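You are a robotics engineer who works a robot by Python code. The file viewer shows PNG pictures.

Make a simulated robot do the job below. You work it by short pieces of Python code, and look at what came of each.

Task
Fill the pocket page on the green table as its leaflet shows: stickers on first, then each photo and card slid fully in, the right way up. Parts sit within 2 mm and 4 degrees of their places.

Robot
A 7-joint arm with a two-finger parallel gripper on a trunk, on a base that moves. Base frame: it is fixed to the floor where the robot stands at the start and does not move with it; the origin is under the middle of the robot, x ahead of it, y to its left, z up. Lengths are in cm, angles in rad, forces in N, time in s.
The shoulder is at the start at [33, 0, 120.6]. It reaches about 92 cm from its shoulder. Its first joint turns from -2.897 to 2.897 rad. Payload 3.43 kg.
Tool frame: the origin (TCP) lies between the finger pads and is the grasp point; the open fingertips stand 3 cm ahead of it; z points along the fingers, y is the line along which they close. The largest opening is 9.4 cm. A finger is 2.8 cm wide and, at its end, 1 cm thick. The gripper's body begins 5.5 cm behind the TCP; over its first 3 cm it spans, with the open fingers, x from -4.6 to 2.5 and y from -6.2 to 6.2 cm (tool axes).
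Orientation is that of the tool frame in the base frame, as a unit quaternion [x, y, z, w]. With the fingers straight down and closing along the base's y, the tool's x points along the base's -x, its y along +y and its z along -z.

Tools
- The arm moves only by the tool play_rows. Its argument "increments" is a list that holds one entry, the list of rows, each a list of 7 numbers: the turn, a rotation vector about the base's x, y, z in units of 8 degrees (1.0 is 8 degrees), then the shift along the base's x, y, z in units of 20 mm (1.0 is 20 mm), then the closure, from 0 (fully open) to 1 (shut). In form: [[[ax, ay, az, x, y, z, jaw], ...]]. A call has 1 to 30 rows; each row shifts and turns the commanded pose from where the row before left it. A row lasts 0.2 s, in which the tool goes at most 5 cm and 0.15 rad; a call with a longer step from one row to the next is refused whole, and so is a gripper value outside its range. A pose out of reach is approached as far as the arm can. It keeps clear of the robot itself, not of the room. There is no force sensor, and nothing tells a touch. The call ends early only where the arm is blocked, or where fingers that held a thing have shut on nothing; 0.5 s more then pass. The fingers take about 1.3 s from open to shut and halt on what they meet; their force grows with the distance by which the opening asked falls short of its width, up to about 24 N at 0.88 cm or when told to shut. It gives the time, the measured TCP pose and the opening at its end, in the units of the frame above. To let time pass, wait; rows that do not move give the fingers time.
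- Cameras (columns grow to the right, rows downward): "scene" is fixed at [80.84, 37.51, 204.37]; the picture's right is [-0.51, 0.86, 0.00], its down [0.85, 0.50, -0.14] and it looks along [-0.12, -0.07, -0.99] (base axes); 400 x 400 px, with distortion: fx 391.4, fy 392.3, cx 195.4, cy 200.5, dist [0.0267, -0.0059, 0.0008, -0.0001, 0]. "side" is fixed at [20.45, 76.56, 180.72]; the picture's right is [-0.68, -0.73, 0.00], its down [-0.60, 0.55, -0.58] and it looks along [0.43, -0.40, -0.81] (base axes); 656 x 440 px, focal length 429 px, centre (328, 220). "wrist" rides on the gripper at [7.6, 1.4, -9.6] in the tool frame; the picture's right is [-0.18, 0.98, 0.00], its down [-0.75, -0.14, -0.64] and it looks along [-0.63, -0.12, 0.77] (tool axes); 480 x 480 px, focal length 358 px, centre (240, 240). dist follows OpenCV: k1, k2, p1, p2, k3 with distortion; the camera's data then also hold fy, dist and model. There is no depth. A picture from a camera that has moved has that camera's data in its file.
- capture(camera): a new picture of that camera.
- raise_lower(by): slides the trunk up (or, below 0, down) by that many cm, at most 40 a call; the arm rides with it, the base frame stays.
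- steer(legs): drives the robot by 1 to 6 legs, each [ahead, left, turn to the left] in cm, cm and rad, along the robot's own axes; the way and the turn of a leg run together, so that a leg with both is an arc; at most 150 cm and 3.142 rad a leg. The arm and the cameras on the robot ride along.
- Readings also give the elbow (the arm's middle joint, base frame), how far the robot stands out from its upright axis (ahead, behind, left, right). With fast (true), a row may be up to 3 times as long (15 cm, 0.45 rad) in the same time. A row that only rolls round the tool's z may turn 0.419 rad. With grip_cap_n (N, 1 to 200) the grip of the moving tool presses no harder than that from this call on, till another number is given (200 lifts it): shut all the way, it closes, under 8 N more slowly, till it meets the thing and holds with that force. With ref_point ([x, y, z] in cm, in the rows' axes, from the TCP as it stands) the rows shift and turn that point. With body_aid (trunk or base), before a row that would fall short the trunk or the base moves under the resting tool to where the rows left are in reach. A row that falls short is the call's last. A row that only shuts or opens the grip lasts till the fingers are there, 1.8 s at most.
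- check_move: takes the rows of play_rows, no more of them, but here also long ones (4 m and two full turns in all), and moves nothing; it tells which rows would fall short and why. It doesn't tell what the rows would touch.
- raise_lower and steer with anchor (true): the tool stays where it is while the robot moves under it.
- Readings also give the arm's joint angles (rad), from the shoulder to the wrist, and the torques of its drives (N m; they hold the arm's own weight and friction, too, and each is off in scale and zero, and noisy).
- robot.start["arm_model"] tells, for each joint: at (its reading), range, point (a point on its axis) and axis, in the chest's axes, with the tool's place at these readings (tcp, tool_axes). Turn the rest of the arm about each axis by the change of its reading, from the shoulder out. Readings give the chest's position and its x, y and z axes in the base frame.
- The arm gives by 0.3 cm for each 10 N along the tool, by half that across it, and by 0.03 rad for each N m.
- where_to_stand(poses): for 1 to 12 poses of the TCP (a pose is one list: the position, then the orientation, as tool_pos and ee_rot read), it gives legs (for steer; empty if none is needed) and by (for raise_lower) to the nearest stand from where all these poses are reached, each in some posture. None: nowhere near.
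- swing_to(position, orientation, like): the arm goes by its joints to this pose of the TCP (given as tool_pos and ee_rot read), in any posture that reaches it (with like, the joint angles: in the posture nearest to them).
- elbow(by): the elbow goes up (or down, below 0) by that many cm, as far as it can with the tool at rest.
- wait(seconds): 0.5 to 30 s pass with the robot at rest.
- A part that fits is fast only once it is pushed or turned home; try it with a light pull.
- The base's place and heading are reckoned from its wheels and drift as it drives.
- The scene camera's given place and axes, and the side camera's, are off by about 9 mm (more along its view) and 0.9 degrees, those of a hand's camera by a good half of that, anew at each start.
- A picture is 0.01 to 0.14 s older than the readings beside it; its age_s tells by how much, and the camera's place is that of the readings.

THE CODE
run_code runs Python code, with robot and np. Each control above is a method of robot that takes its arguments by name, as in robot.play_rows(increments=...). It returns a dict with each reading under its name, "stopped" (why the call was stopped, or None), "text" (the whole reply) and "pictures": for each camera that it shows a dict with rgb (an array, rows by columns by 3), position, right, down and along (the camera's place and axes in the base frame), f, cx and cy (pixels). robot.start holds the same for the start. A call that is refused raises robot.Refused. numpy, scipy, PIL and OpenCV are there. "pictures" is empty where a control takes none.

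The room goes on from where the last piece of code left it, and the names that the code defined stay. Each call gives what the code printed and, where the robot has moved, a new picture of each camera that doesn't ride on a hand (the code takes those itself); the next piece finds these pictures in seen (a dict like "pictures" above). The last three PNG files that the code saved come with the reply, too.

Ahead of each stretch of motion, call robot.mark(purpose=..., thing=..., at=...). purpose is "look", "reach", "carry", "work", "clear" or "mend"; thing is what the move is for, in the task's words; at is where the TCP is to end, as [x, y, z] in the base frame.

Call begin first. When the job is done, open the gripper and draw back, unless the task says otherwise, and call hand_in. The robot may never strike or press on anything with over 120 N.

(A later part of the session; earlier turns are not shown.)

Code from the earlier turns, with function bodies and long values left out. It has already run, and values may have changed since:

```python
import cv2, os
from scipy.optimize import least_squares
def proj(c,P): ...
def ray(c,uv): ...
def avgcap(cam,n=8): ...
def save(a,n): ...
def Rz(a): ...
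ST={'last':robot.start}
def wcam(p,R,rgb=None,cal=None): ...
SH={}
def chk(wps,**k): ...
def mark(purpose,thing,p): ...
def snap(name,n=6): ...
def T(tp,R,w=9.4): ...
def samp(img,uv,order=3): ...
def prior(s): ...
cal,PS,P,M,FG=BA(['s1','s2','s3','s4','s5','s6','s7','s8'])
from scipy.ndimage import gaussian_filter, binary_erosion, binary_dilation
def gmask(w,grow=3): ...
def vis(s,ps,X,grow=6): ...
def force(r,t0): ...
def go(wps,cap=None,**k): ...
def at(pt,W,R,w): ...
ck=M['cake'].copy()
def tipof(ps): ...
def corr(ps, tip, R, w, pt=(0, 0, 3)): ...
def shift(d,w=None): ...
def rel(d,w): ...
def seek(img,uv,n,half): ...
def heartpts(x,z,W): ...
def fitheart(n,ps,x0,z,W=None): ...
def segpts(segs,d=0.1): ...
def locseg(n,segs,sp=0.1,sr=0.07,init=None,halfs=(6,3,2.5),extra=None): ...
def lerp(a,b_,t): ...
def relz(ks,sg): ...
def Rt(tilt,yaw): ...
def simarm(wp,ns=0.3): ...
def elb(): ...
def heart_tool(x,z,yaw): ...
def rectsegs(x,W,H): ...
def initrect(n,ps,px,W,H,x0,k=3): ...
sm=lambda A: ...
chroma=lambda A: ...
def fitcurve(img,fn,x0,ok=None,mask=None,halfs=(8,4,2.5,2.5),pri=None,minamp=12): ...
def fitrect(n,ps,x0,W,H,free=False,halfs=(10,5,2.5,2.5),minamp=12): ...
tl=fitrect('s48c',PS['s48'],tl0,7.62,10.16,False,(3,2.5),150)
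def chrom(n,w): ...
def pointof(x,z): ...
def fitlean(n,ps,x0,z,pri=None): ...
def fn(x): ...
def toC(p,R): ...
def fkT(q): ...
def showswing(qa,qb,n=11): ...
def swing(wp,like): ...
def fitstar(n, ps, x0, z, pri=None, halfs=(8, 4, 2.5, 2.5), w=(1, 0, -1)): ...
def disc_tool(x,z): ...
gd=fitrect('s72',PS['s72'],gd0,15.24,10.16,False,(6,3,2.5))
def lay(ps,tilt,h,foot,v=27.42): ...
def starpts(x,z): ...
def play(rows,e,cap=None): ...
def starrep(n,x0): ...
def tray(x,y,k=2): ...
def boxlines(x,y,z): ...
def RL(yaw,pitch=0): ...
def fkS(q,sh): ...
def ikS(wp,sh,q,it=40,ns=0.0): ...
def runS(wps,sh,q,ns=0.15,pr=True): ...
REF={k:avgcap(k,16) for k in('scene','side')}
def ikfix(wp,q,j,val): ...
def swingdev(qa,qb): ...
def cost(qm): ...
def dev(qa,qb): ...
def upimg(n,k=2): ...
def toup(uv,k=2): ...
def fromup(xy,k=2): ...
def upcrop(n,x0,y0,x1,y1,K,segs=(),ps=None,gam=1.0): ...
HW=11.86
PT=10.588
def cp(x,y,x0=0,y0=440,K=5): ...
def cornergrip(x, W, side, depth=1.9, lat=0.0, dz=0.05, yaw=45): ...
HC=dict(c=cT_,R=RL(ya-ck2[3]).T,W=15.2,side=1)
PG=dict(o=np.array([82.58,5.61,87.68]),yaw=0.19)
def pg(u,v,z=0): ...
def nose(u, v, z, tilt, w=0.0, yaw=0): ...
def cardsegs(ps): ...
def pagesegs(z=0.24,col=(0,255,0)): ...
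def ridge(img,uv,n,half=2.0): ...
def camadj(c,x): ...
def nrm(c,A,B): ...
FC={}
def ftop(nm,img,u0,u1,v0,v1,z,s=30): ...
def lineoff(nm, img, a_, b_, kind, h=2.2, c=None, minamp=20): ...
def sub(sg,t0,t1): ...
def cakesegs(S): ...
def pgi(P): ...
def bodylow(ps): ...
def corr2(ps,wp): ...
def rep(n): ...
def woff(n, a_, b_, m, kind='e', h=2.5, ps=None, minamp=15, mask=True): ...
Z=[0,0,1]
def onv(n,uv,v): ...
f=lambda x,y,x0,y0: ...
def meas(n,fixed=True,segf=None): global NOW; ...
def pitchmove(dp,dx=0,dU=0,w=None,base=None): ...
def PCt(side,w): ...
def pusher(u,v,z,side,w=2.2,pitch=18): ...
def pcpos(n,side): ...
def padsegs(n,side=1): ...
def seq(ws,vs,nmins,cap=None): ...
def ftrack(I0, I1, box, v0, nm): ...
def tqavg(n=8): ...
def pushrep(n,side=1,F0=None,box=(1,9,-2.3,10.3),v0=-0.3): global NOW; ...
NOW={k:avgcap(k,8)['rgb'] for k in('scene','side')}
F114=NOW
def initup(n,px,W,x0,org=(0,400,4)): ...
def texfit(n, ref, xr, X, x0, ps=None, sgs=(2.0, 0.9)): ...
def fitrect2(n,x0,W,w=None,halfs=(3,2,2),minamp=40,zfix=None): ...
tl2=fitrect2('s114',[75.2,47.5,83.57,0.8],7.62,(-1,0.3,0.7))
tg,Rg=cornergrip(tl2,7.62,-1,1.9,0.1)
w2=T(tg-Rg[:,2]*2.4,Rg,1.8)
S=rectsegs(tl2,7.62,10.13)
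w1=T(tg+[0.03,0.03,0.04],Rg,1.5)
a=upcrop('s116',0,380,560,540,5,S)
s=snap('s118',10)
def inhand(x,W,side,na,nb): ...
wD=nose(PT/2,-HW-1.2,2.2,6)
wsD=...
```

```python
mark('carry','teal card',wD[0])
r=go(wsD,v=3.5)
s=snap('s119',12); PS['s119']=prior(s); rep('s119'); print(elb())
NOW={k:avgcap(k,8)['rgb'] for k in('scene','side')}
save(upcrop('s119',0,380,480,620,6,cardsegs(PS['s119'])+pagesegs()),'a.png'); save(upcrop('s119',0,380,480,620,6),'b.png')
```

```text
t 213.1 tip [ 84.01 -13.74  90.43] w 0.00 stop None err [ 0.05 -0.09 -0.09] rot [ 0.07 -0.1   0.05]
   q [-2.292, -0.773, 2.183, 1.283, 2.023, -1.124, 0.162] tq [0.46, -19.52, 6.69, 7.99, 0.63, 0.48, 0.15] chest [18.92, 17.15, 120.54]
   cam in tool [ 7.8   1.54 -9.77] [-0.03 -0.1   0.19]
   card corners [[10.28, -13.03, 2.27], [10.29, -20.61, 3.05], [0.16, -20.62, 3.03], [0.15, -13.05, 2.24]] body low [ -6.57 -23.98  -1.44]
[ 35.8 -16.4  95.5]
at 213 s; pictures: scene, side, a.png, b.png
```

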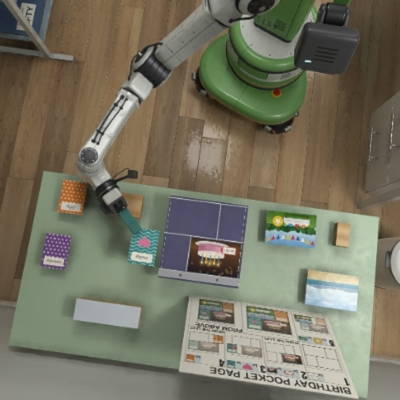

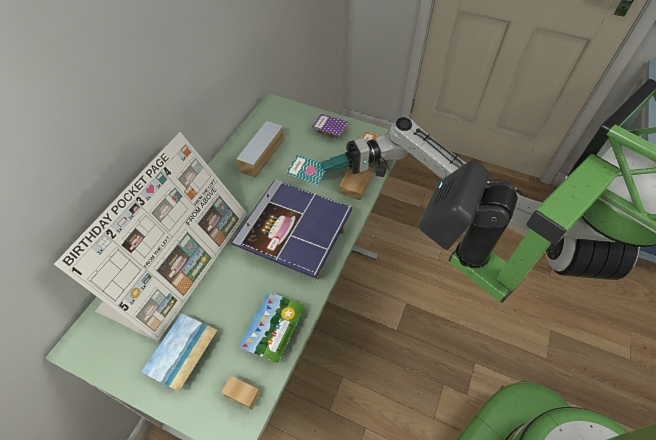

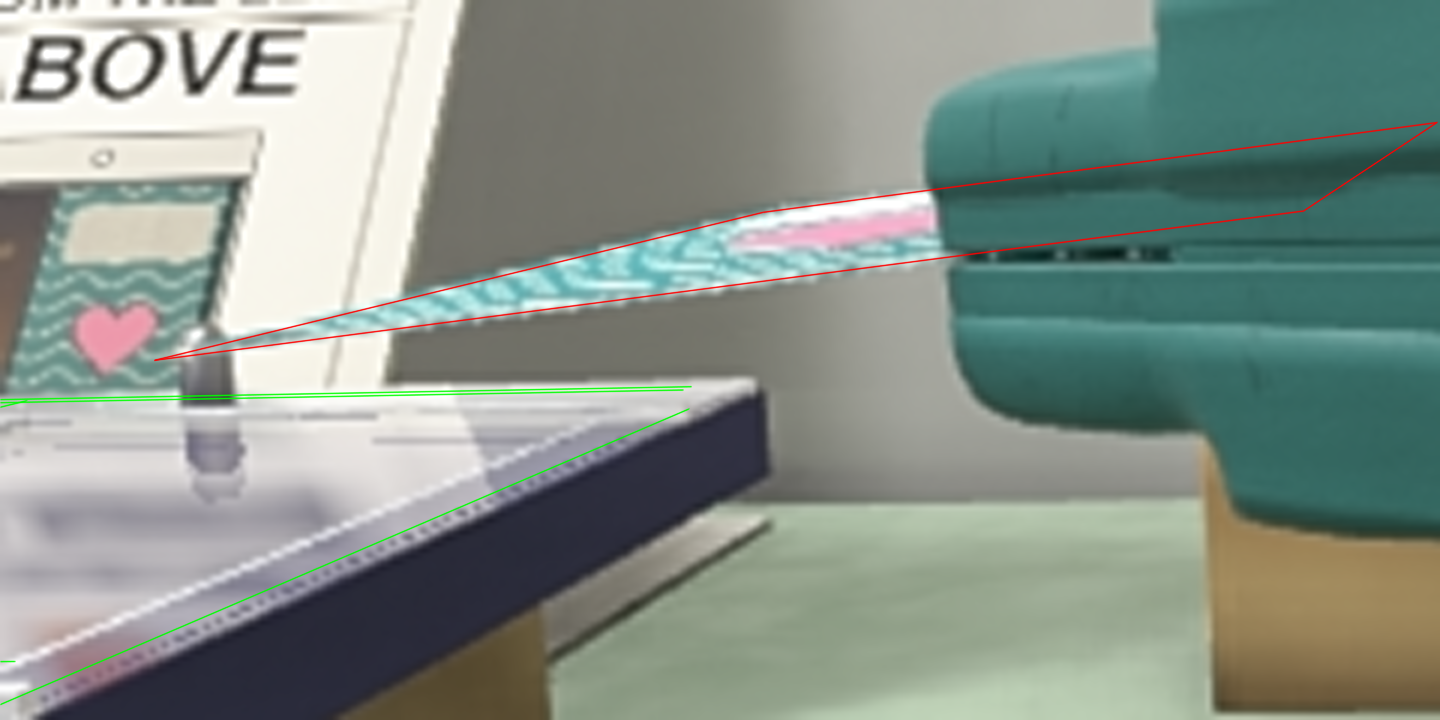

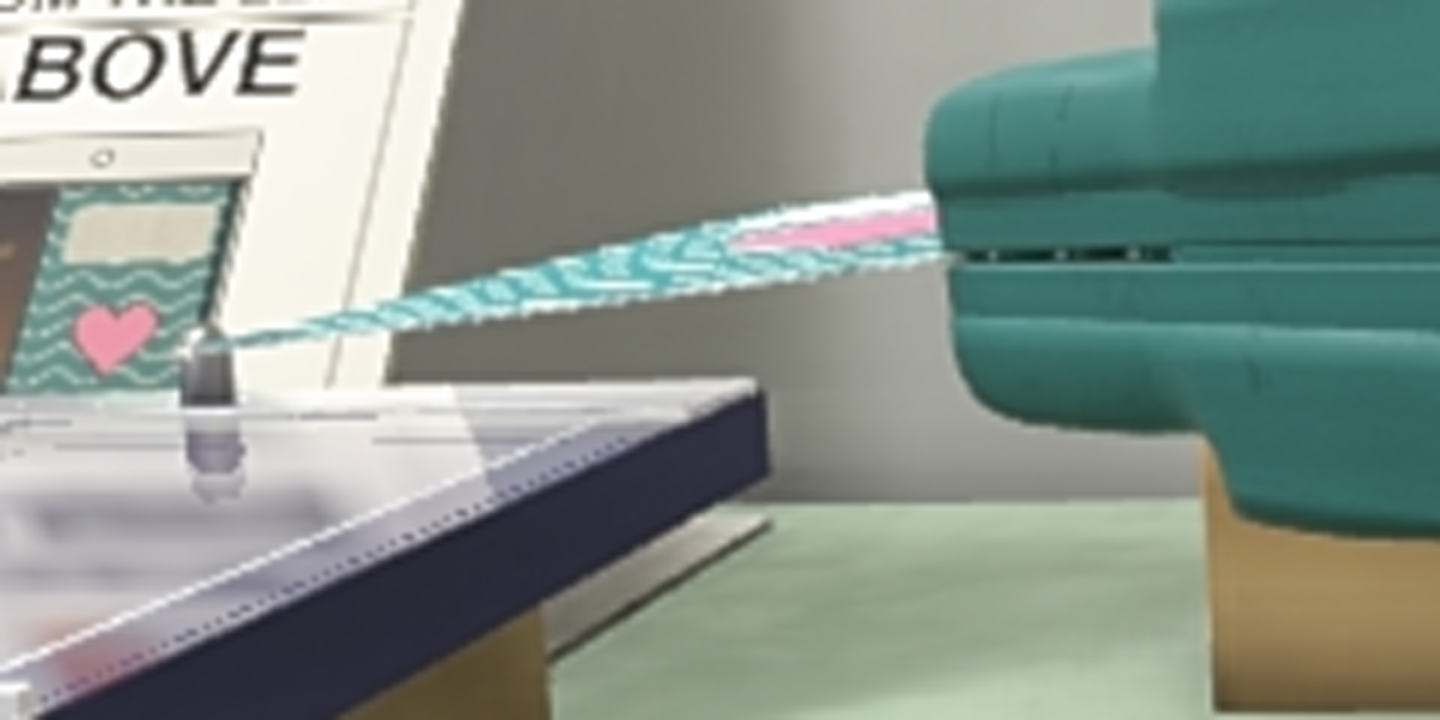

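```python
def BG(I,w=(0,-1,1)): return np.dstack([np.asarray(I,float)@np.array(w,float)]*3)
def smallsegs(S): # far, right, near, left without the finger's part
    return [S[0],sub(S[1],0,0.65),sub(S[2],0.45,1),S[3]] if HC['side']<0 else [S[0],S[1],sub(S[2],0,0.55),sub(S[3],0.35,1)]
S=cardsegs(PS['s119'])
for nm in NOW: print(nm,[lineoff(nm,BG(NOW[nm]),*sg_,'e',2.5,minamp=10) for sg_ in smallsegs(S)])
n='s119'
print('top',woff(n,pg(1,-HW,-.1),pg(10,-HW,-.1),Z,h=3),'bottom',woff(n,pg(4,-HW,-1.35),pg(13,-HW,-1.35),Z,h=4),'film',woff(n,pg(1,-11.2,.1),pg(9,-11.2,.1),Z,'r',h=3))
def onu(n,uv,u):
    c=wcam(*PS[n]); d=ray(c,uv)[0]; p=pgi(c['position']); d=pgi(c['position']+d)-p; return (p+d*(u-p[0])/d[0]).round(2)
print('far corner',onu(n,cp(767,435,0,380,6),13.05),'seam end',onu(n,cp(28,695,0,380,6),0.0),'pin',onu(n,cp(208,390,0,380,6),11.8))
print('card lead',woff(n,*S[3],Z,h=2),'near',woff(n,*S[2],Z,h=2))
save(np.hstack([ftop(nm,NOW[nm],-3,14,-23,-3,z,36) for nm,z in(('scene',0.1),('side',2.2))]),'a.png')
save(upcrop(n,0,560,120,680,12,pagesegs()),'b.png')
```

```text
scene [(0.049, -0.64, 74), (0.377, -0.26, 63), (0.127, 0.23, 39), (-0.188, 0.61, 99)]
side [(0.076, -0.08, 72), (0.566, -0.66, 63), (0.055, -2.82, 39), (-0.377, 0.73, 99)]
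top (-0.064, 0.25, 174) bottom (0.079, 0.23, 159) film (-0.101, 0.24, 139)
far corner [ 13.05 -11.73  -0.79] seam end [  0.   -12.01   0.04] pin [11.8  -5.21  0.13]
card lead (0.018, -0.1, 186) near (-0.012, 0.17, 89)
at 213 s; pictures: a.png, b.png
```

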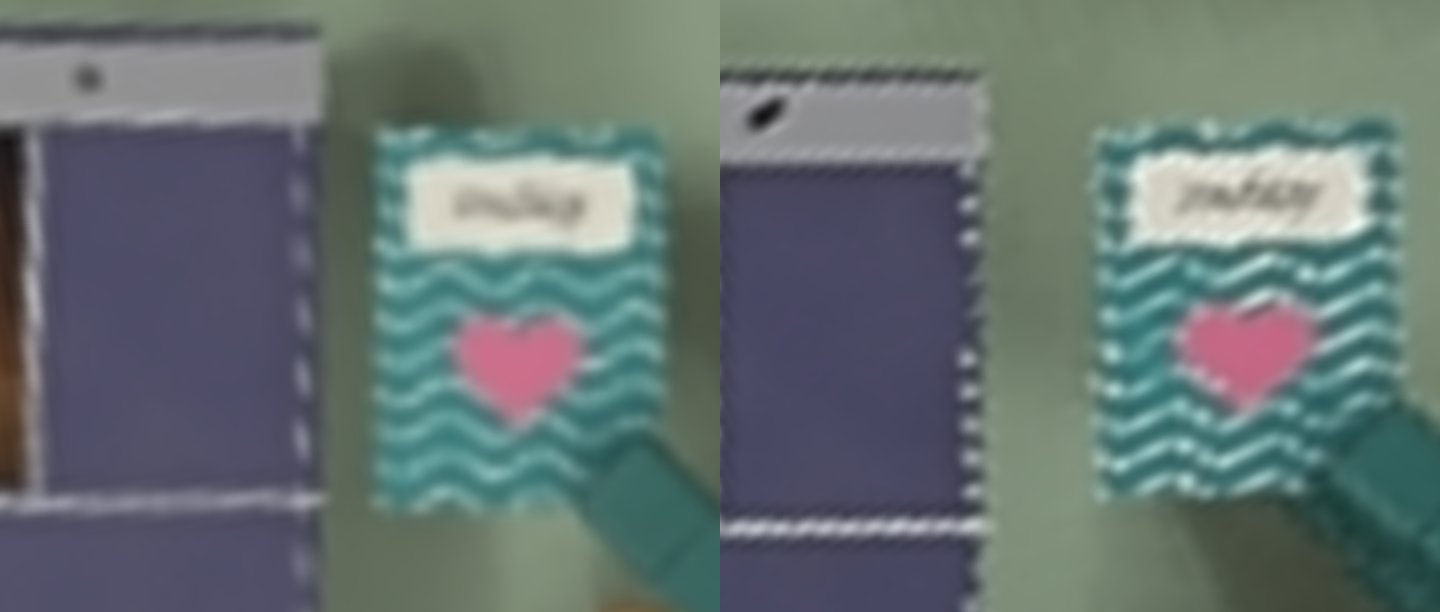

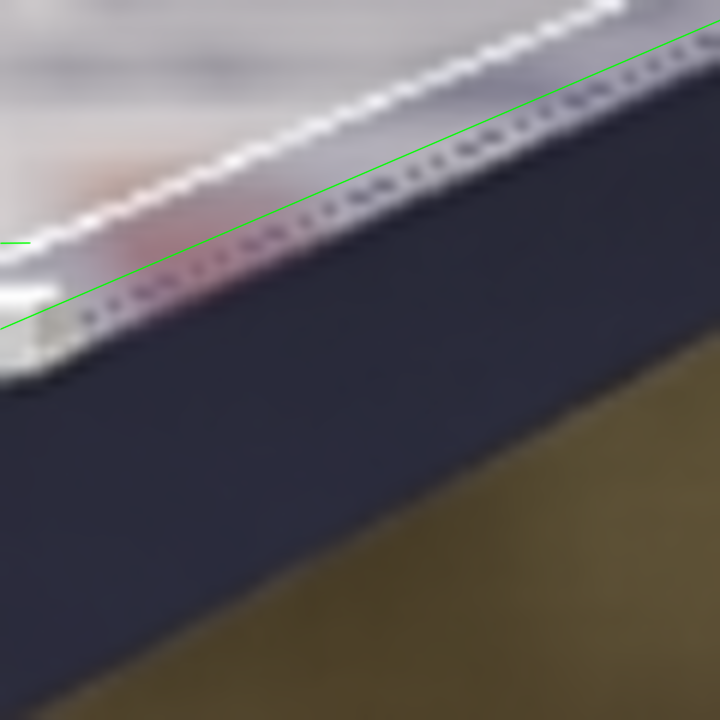

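```python
DO=np.array([-0.04,-0.28,0.22])   # true minus read, right side
w1=nose(PT/2+0.11,-HW-0.3+0.26,0.45-0.27,6); print(bodylow(w1)+DO)
mark('carry','teal card',w1[0])
r=go([w1],v=0.8,nmin=4); tq0=np.array(r['joint torques'])
def measR(n,chan=(0,-1,1)):
    global NOW
    s=snap(n,10); PS[n]=prior(s); rep(n); S=cardsegs((PS[n][0]+DO,PS[n][1]))
    NOW={k:avgcap(k,8)['rgb'] for k in('scene','side')}
    for nm in NOW: print(nm,[lineoff(nm,BG(NOW[nm],chan),*sg_,'e',2.5,minamp=10) for sg_ in smallsegs(S)])
measR('s120'); n='s120'; psn=(PS[n][0]+DO,PS[n][1])
print('top',woff(n,pg(1,-HW,-.08),pg(10,-HW,-.08),Z,h=2,ps=psn),'bottom',woff(n,pg(4,-HW,-1.25),pg(13,-HW,-1.25),Z,h=4,ps=psn))
save(upcrop(n,0,400,400,580,7),'a.png')
save(np.hstack([ftop(nm,NOW[nm],-3,14,-23,-3,0.1,36) for nm in NOW]),'b.png')
```

```text
[ -6.44 -23.11  -3.25]
t 214.4 tip [ 83.97 -12.45  88.35] w 0.00 stop None err [-0.09  0.04 -0.14] rot [ 0.11 -0.04 -0.04]
   q [-2.304, -0.745, 2.175, 1.265, 2.016, -1.11, 0.126] tq [-0.55, -19.97, 7.05, 7.8, 0.71, 0.36, 0.12] chest [18.92, 17.16, 120.54]
   cam in tool [ 7.62  1.51 -9.81] [ 0.   -0.1   0.18]
   card corners [[10.36, -11.9, 0.17], [10.34, -19.48, 0.95], [0.21, -19.46, 0.94], [0.23, -11.88, 0.16]] body low [ -6.53 -22.79  -3.52]
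scene [(0.225, -0.81, 73), (0.01, 0.04, 63), (-0.045, -0.15, 39), (0.355, 0.01, 99)]
side [(0.077, -0.05, 74), (-0.05, -1.33, 63), (0.016, 0.12, 39), (0.721, 0.38, 99)]
top (0.082, -0.29, 131) bottom (0.103, 0.12, 175)
at 214 s; pictures: scene, side, a.png, b.png
```

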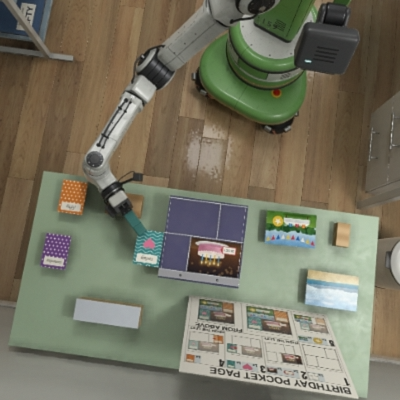

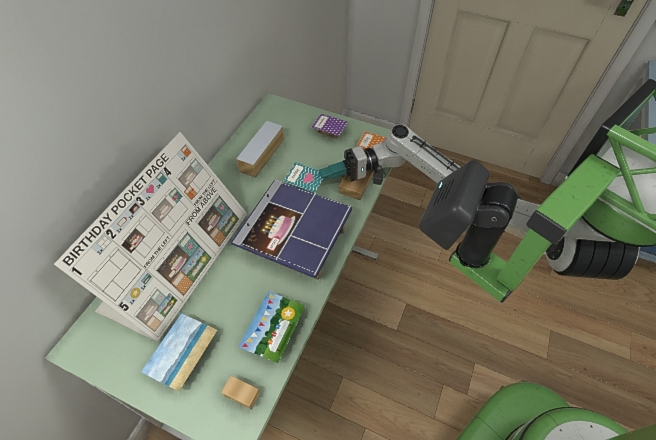

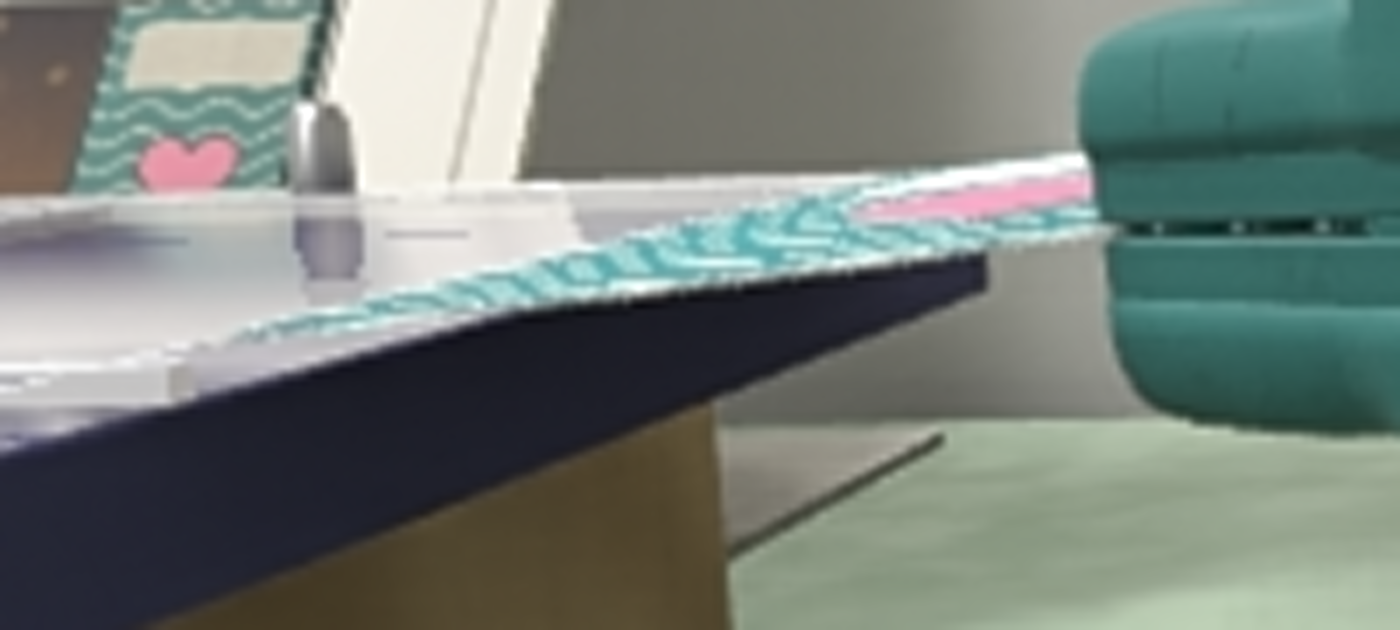

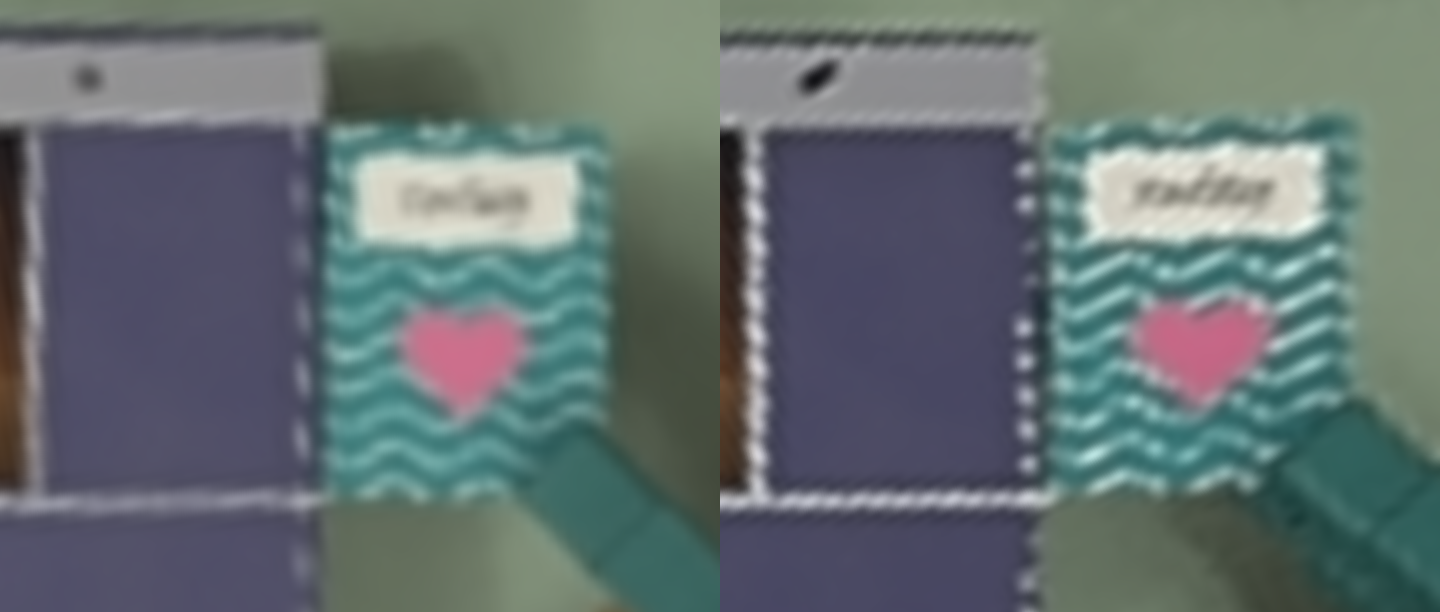

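```python
def mktemplate(ref,xr,W,s=40):
    u,v=np.meshgrid((10.13/2-(np.arange(int(10.13*s))+.5)/s),(W/2-(np.arange(int(W*s))+.5)/s),indexing='ij'); L=np.c_[u.ravel(),v.ravel(),0*u.ravel()]
    X=xr[:3]+L@Rz(xr[3]).T; I=samp(SH[ref]['rgb'],proj(wcam(*PS[ref]),X),1).reshape(u.shape+(3,)); m=vis(SH[ref],PS[ref],X,3).reshape(u.shape)
    return dict(I=I,m=m,L=L.reshape(u.shape+(3,)),s=s,W=W)
def ftex(TP,nm,img,c,Rc,excl=None):
    # offset (du,dv,dyaw) of a card from the pose (c,Rc) in a fixed camera
    from scipy.ndimage import binary_erosion
    s=TP['s']; lum=np.array([.3,.59,.11]); m=TP['m'].astype(float); A=gaussian_filter((TP['I']@lum)*m,0.26*s)/np.maximum(gaussian_filter(m,0.26*s),1e-3)
    k=binary_erosion(TP['m'],iterations=int(0.45*s))
    if excl is not None: k&=~excl(TP['L'][...,0],TP['L'][...,1])
    kk=np.zeros_like(k); kk[::4,::4]=k[::4,::4]; L=TP['L'][kk]; A=A[kk]; J=gaussian_filter(np.asarray(img,float)@lum,0.8)
    Bs=np.c_[np.ones(len(L)),L[:,:2]/3]; Q=np.linalg.qr(np.c_[Bs*A[:,None],Bs,A**2])[0]
    def f(x): B=samp(J,proj(FC[nm],c+[x[0],x[1],0]+L@(Rz(x[2])@Rc).T),3); return (B-Q@(Q.T@B))/B.std()
    o=least_squares(f,[0,0,0],jac=lambda x:np.stack([(f(x+e*0.03)-f(x-e*0.03))/0.06 for e in np.eye(3)],1),max_nfev=12,loss='soft_l1',f_scale=0.3); return o.x.round(3),round(o.fun.std(),2),len(L)
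def cardpose(ps): return ps[0]+ps[1]@HC['c'],ps[1]@HC['R']
TPt=mktemplate('s64',tl,7.62); TPc=mktemplate('s2',ck,15.2)
exT=lambda u,v:((np.abs(u+1.6)<2.3)&(np.abs(v)<2.4))|((u<-2.3)&(v<-0.8))
for nm in NOW:
    print(nm,'teal vs model',ftex(TPt,nm,NOW[nm],*cardpose((PS['s120'][0]+[0,-.28,.15],PS['s120'][1])),exT),'cake in pocket',ftex(TPc,nm,NOW[nm],pg(PT/2,3.9,0),Rz(PG['yaw']),lambda u,v:(np.abs(u+2.6)<1.8)&(v>0.5)|(v>6.3)))
save(np.hstack([np.where(T_['m'][...,None],T_['I'],T_['I']*0.3) for T_ in(TPt,TPc)]),'a.png')
```

```text
scene teal vs model (array([-0.027,  0.125, -0.952]), 0.15, 1752) cake in pocket (array([ 0.111, -0.08 ,  0.357]), 0.06, 10332)
side teal vs model (array([-0.04 ,  0.081, -0.739]), 0.16, 1752) cake in pocket (array([ 0.093, -0.122,  0.628]), 0.07, 10332)
at 214 s; pictures: a.png
```

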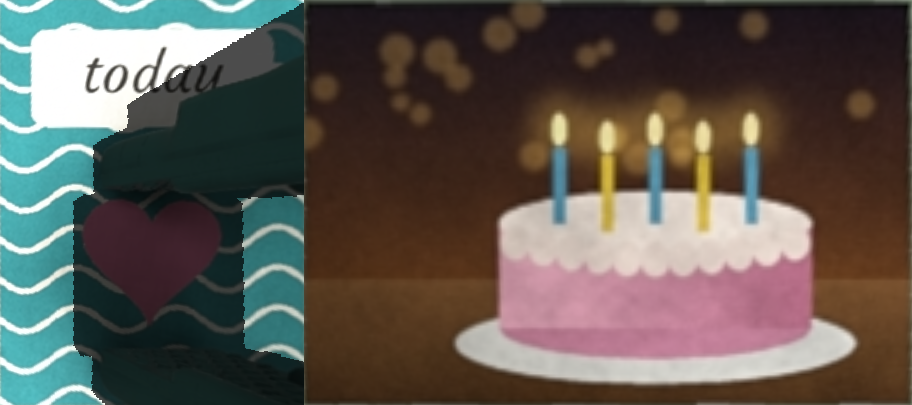

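```python
def bestviews(x,W,top_=4):
    X=x[:3]+np.array([[a*5,b_*W/2,0] for a in np.linspace(-1,1,9) for b_ in np.linspace(-1,1,9)]); o=[]
    for n in SH:
        try:
            ps_=PS.get(n) or prior(SH[n]); c=wcam(*ps_)
            if ((X-c['position'])@c['along']).min()<3: continue
            d=c['position']-x[:3]; o.append((round(vis(SH[n],ps_,X,2).mean(),2),n,round(np.linalg.norm(d)),round(np.degrees(np.arcsin(d[2]/np.linalg.norm(d))))))
        except Exception: pass
    return sorted(o,reverse=True)[:top_]
print(bestviews(tl,7.62,8)); print(M['or']); print(bestviews(np.array([75.65,-36.32,83.45]),7.62,6)); print(bestviews(gd,15.2,6))
```

```text
[(1.0, 's116', 19, 3), (1.0, 's115', 21, 3), (0.9, 's114', 27, 21), (0.73, 's48c', 19, 48), (0.7, 's48', 19, 48), (0.6, 's63', 15, 59), (0.6, 's49', 17, 42), (0.57, 's62', 15, 59)]
[ 75.64502914 -36.31759431  83.38441135   0.34349314   7.62988692  10.13816924]
[(1.0, 's96', 39, 2), (1.0, 's1', 46, 68), (0.9, 's2', 37, 57), (0.89, 's0', 48, 63), (0.46, 's95', 44, 15), (0.33, 's97', 37, 2)]
[(0.48, 's94', 21, 84), (0.48, 's72', 18, 59), (0.47, 's93', 21, 84), (0.47, 's90', 14, 75), (0.46, 's92', 13, 74), (0.46, 's88', 14, 75)]
at 214 s; pictures: none, as the robot has not moved
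```

```python
for n in('s48',):
    PS[n]=PS.get(n) or prior(SH[n]); x48=fitrect2(n,tl,7.62,(-1,0.3,0.7)); TPt=mktemplate(n,x48,7.62)
    for nm in NOW: print(nm,'teal vs model',ftex(TPt,nm,NOW[nm],*cardpose((PS['s120'][0]+[0,-.28,.15],PS['s120'][1])),exT))
TP2=mktemplate('s114',tl2,7.62)
for nm in NOW: print(nm,'teal vs model (s114)',ftex(TP2,nm,NOW[nm],*cardpose((PS['s120'][0]+[0,-.28,.15],PS['s120'][1])),lambda u,v:(u<-2.3)&(v<-0.8)))
save(np.hstack([np.where(T_['m'][...,None],T_['I'],T_['I']*0.3) for T_ in(TPt,TP2)]),'a.png')
```

```text
rect [75.341 47.628 83.557  0.255] rms 0.22 n 396
scene teal vs model (array([ 0.021,  0.118, -0.306]), 0.09, 2059)
side teal vs model (array([0.009, 0.066, 0.095]), 0.13, 2059)
scene teal vs model (s114) (array([-0.014,  0.105, -0.639]), 0.19, 5045)
side teal vs model (s114) (array([-0.045,  0.074, -0.721]), 0.25, 5045)
at 214 s; pictures: a.png
```

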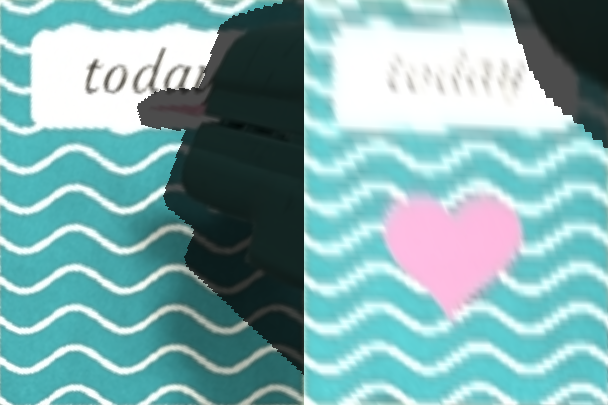

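```python
ws=[shift([0.03,0.42,-0.08]),shift([0.03,0.58,-0.33]),pitchmove([0.03,1.5,-0.5],1.8,1.2)]; print([bodylow(w)[2]+0.115 for w in ws])
mark('carry','teal card',ws[-1][0])
r=go(ws,v=0.25,nmin=6,cap=3); print(force(r,tq0))
DO=np.array([0,-0.19,0.115])
def measR(n,TP,excl,flat=None):
    global NOW
    s=snap(n,10); PS[n]=prior(s); ps=(PS[n][0]+DO,PS[n][1]); c,Rc=cardpose(ps); tp=pgi(tipof(ps)); print('   tip',tp.round(2),'card centre',pgi(c).round(2),'body low',bodylow(ps))
    Rc=Rz(np.degrees(np.arctan2(Rc[1,0],Rc[0,0]))); c[2]=PG['o'][2]+max(tp[2],0)/2
    NOW={k:avgcap(k,6)['rgb'] for k in('scene','side')}
    for nm in NOW: print('  ',nm,ftex(TP,nm,NOW[nm],c,Rc,excl))
    sd=HC['side']; u0=HC.get('u0',0); print('   board bottom',woff(n,pg(u0+2,sd*HW,-1.2),pg(13,sd*HW,-1.2),Z,h=3,ps=ps))
measR('s121',TPt,exT)
save(upcrop('s121',0,380,400,560,7),'a.png')
save(np.hstack([ftop(nm,NOW[nm],-3,14,-23,-3,0.1,36) for nm in NOW]),'b.png')
```

```text
[-3.4349999999999996, -3.6849999999999996, -3.675]
t 216.5 tip [ 84.01 -11.16  88.13] w 0.00 stop None err [-0.08 -0.17  0.11] rot [ 0.38 -0.57 -0.03]
   q [-2.292, -0.726, 2.145, 1.311, 1.993, -1.079, 0.161] tq [-0.39, -17.43, 5.5, 7.1, -0.1, -0.13, 0.09] chest [18.91, 17.15, 120.54]
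(array([ 1.3, -0.5,  4.1]), array([ 0.7,  2. ,  0.5,  2.7, -1.1,  0.3, -0.6]))
   cam in tool [ 7.68  1.26 -9.68] [ 0.1  -0.01  0.16]
   tip [  1.36 -16.92   0.53] card centre [  5.34 -14.51   0.26] body low [ -6.54 -21.59  -3.67]
   scene (array([ 0.046,  0.063, -0.043]), 0.12, 2059)
   side (array([0.032, 0.117, 1.324]), 0.19, 2059)
   board bottom (-0.014, 0.28, 197)
at 217 s; pictures: scene, side, a.png, b.png
```

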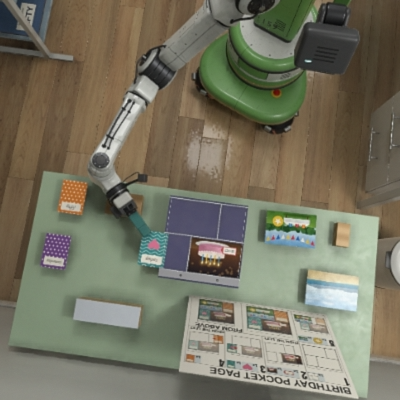

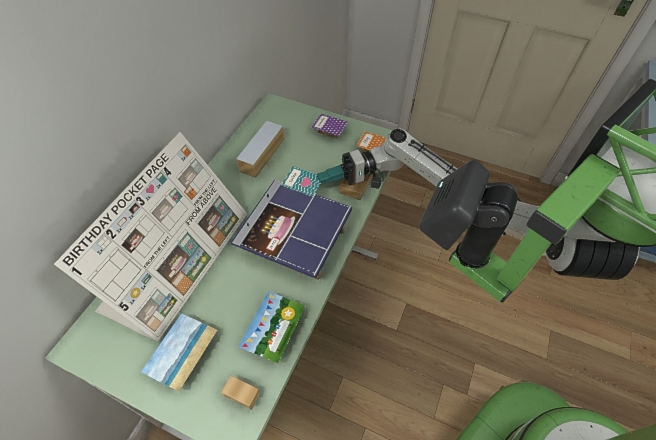

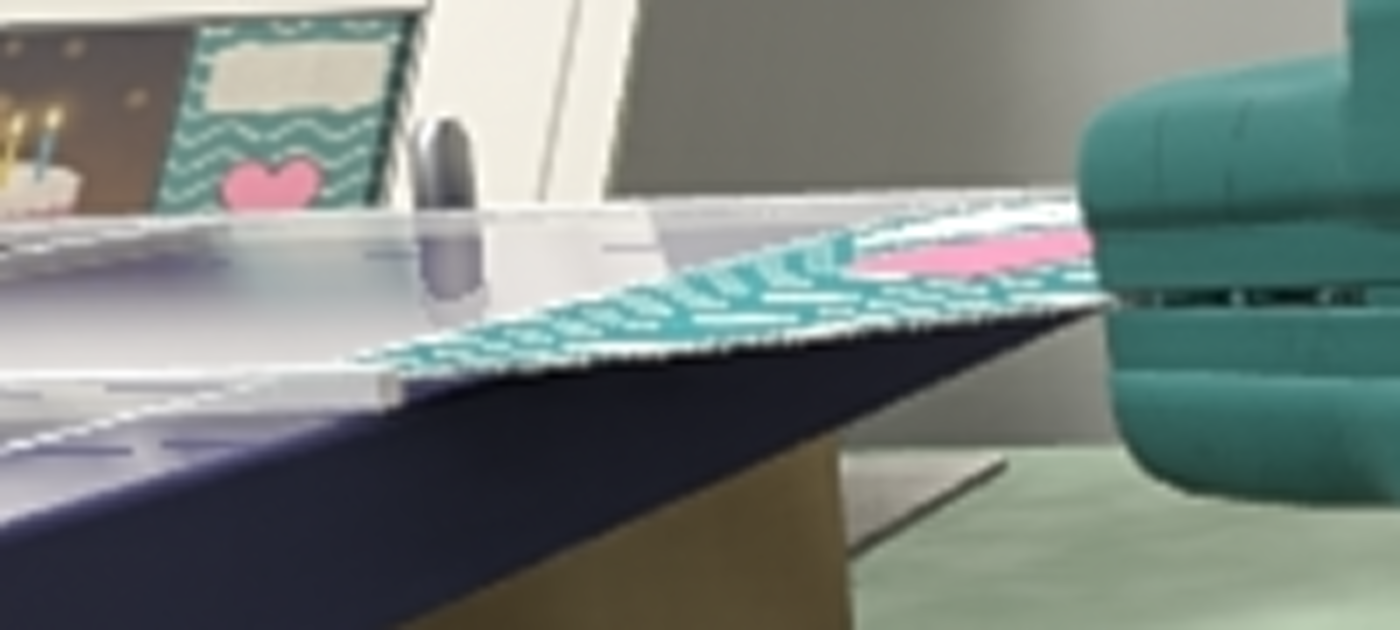

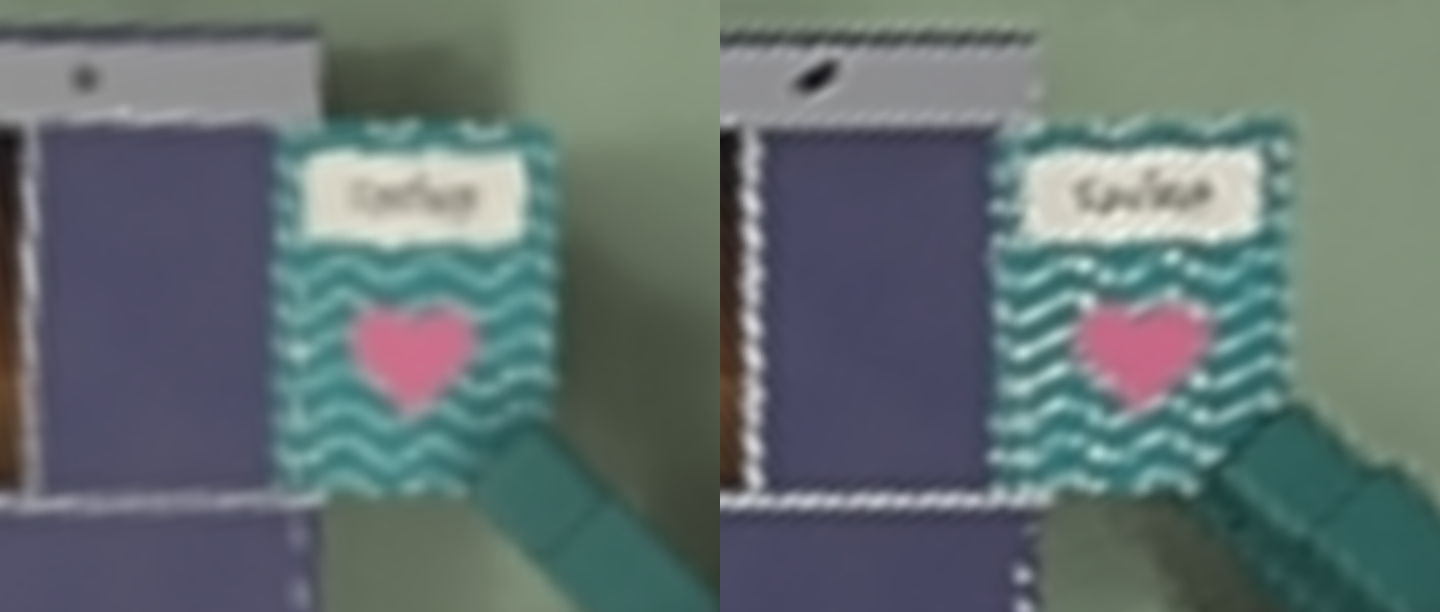

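```python
def pshift(I0,I1,box):
    x0,y0,x1,y1=box; g=lambda I:gaussian_filter(np.asarray(I,float).mean(2),0.9); a,b_=g(I0),g(I1); X,Y=np.meshgrid(np.arange(x0,x1)+.5,np.arange(y0,y1)+.5); uv=np.stack([X,Y],-1); A=samp(a,uv)
    f=lambda x:(lambda B:((B-B.mean())/B.std()-(A-A.mean())/A.std()).ravel())(samp(b_,uv+x))
    return least_squares(f,[0,0],jac=lambda x:np.stack([(f(x+e*.05)-f(x-e*.05))/.1 for e in np.eye(2)],1)).x.round(2)
BX=dict(page=(195,195,255,292),beach=(300,265,363,315),leaflet=(190,310,340,385),liner=(68,292,148,335),purple=(36,229,75,274),orange=(54,178,75,218),floor=(0,20,85,70),garden=(262,207,322,251),corner=(5,325,40,360))
for k,bx in BX.items(): print(k,'ref->114',pshift(REF['scene']['rgb'],F114['scene'],bx),'114->now',pshift(F114['scene'],NOW['scene'],bx))
print(np.array(r['joint torques'])-tq0)
save(cv2.resize(NOW['side'][110:230,270:450],None,fx=8,fy=8,interpolation=cv2.INTER_CUBIC),'a.png')
save(cv2.resize(NOW['scene'][140:280,50:200],None,fx=8,fy=8,interpolation=cv2.INTER_CUBIC),'b.png')
save(upimg('s121'),'c.png')
```

```text
page ref->114 [0.32 0.08] 114->now [0.24 0.12]
beach ref->114 [-0. -0.] 114->now [0.   0.01]
leaflet ref->114 [ 0. -0.] 114->now [ 0. -0.]
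liner ref->114 [-0.01 -0.01] 114->now [0.   0.02]
purple ref->114 [0. 0.] 114->now [0. 0.]
orange ref->114 [-0.01  0.  ] 114->now [0.01 0.01]
floor ref->114 [-0.    0.02] 114->now [-0.01 -0.02]
garden ref->114 [ 0.01 -0.02] 114->now [-0.05  0.02]
corner ref->114 [ 0.02 -0.  ] 114->now [-0.    0.02]
[ 0.16  2.54 -1.55 -0.7  -0.81 -0.49 -0.03]
at 217 s; pictures: a.png, b.png, c.png
```

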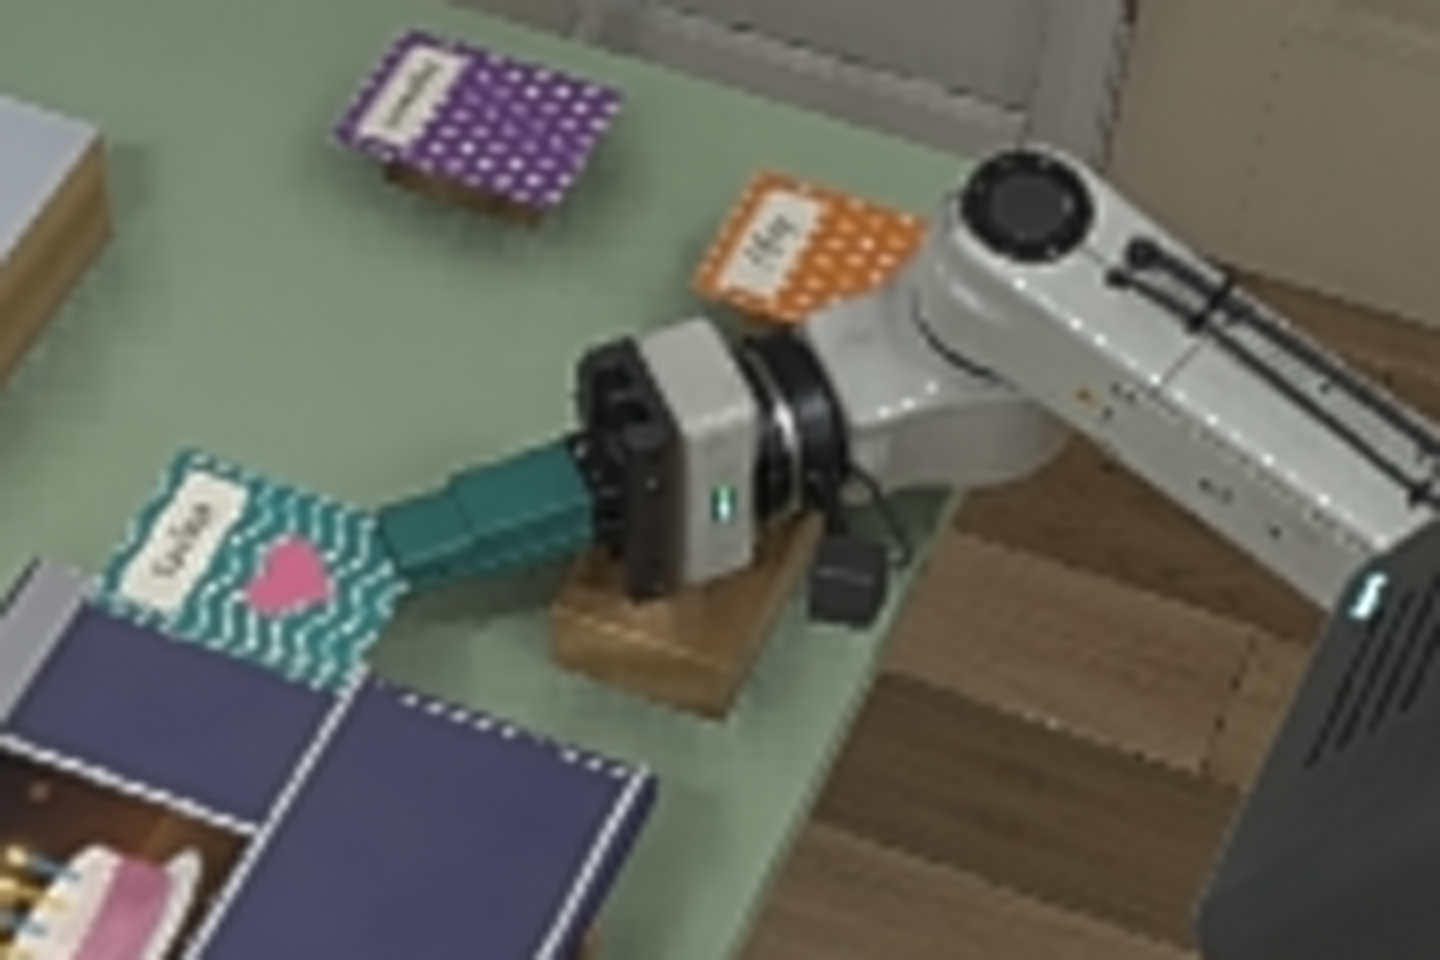

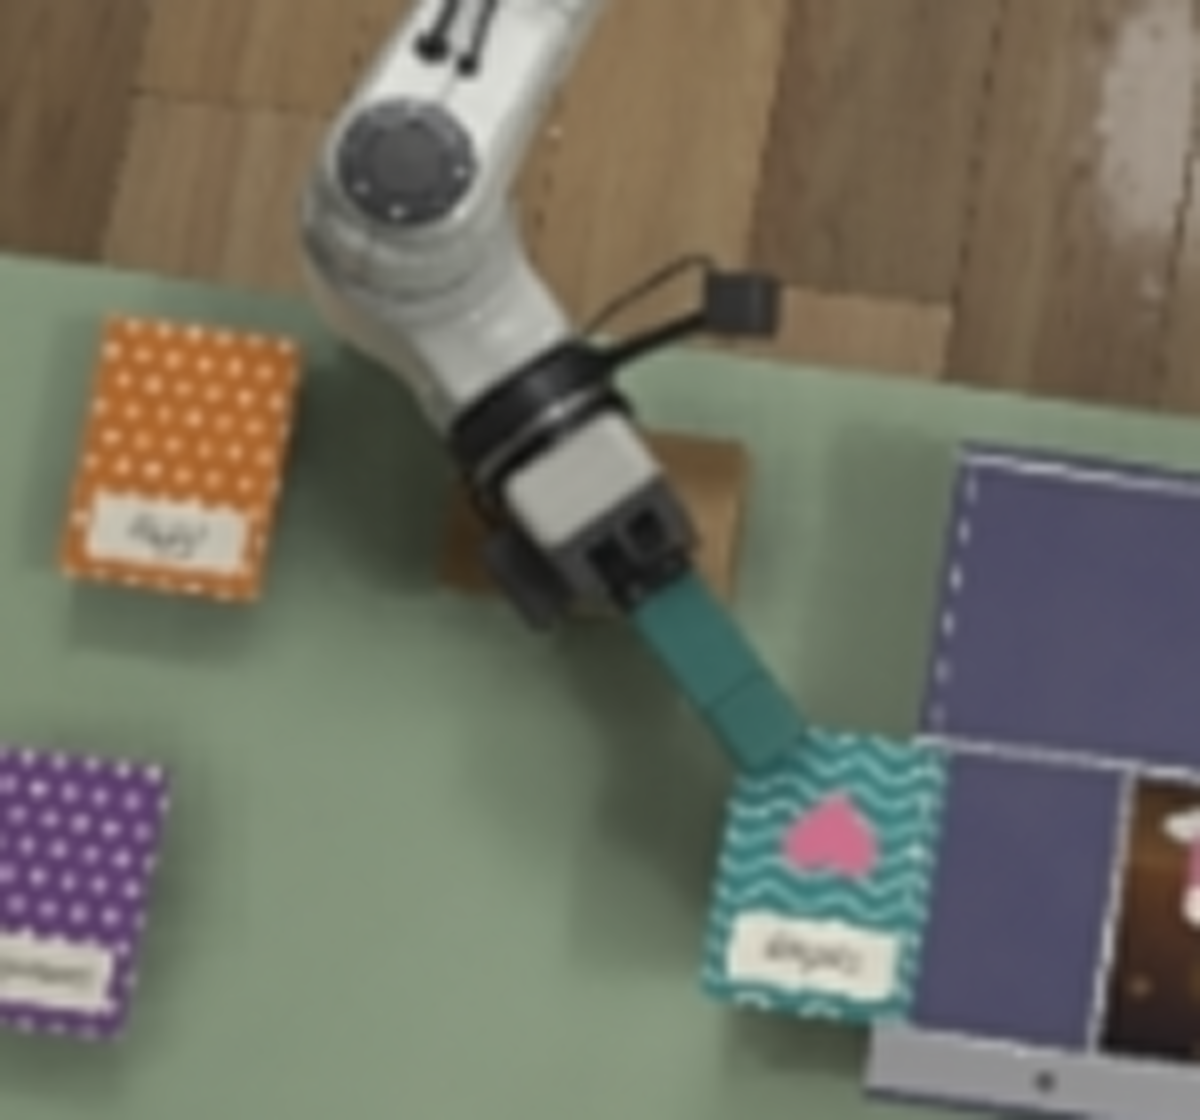

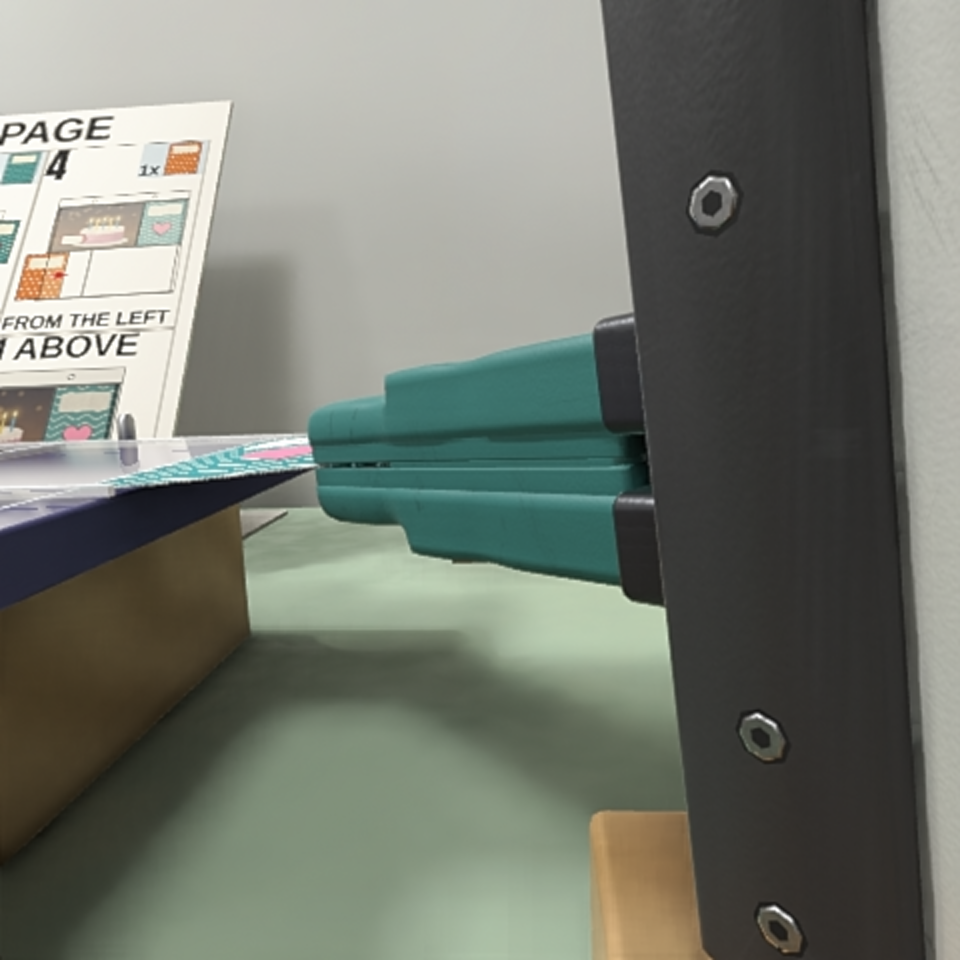

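```python
w1=pitchmove([-0.03,2.1,-0.03],0.2,0.6); print(bodylow(ST['cmd']),bodylow(w1))
mark('carry','teal card',w1[0])
r=go([w1],v=0.45,nmin=5); print(force(r,tq0))
measR('s122',TPt,exT); a=upcrop('s122',0,380,400,560,7)
print('page',pshift(F114['scene'],NOW['scene'],BX['page']))
save(a,'a.png')
save(np.hstack([ftop(nm,NOW[nm],-3,14,-23,-3,0.1,36) for nm in NOW]),'b.png')
```

```text
[ -6.47 -21.32  -3.79] [ -6.51 -19.18  -3.84]
t 218.1 tip [83.83 -9.57 88.05] w 0.00 stop None err [-0.26 -0.66  0.06] rot [ 0.35 -0.54 -0.6 ]
   q [-2.267, -0.695, 2.112, 1.379, 1.963, -1.038, 0.199] tq [-6.7, -14.1, 1.97, 10.13, 1.15, -1.14, 0.11] chest [19.03, 17.12, 120.42]
(array([ -2. , -10.6,   3.4]), array([ 1.7,  4.5,  0.5,  3.5, -0.9,  0.9, -0.2]))
   cam in tool [ 7.49  1.39 -9.78] [0.05 0.06 0.21]
   tip [  1.2  -15.44   0.5 ] card centre [  5.21 -13.07   0.23] body low [ -6.75 -20.    -3.72]
   scene (array([-0.015,  0.003, -0.372]), 0.1, 2059)
   side (array([-0.017, -0.048,  1.289]), 0.17, 2059)
   board bottom (0.034, 0.28, 107)
page [0.6  0.37]
at 218 s; pictures: scene, side, a.png, b.png
```

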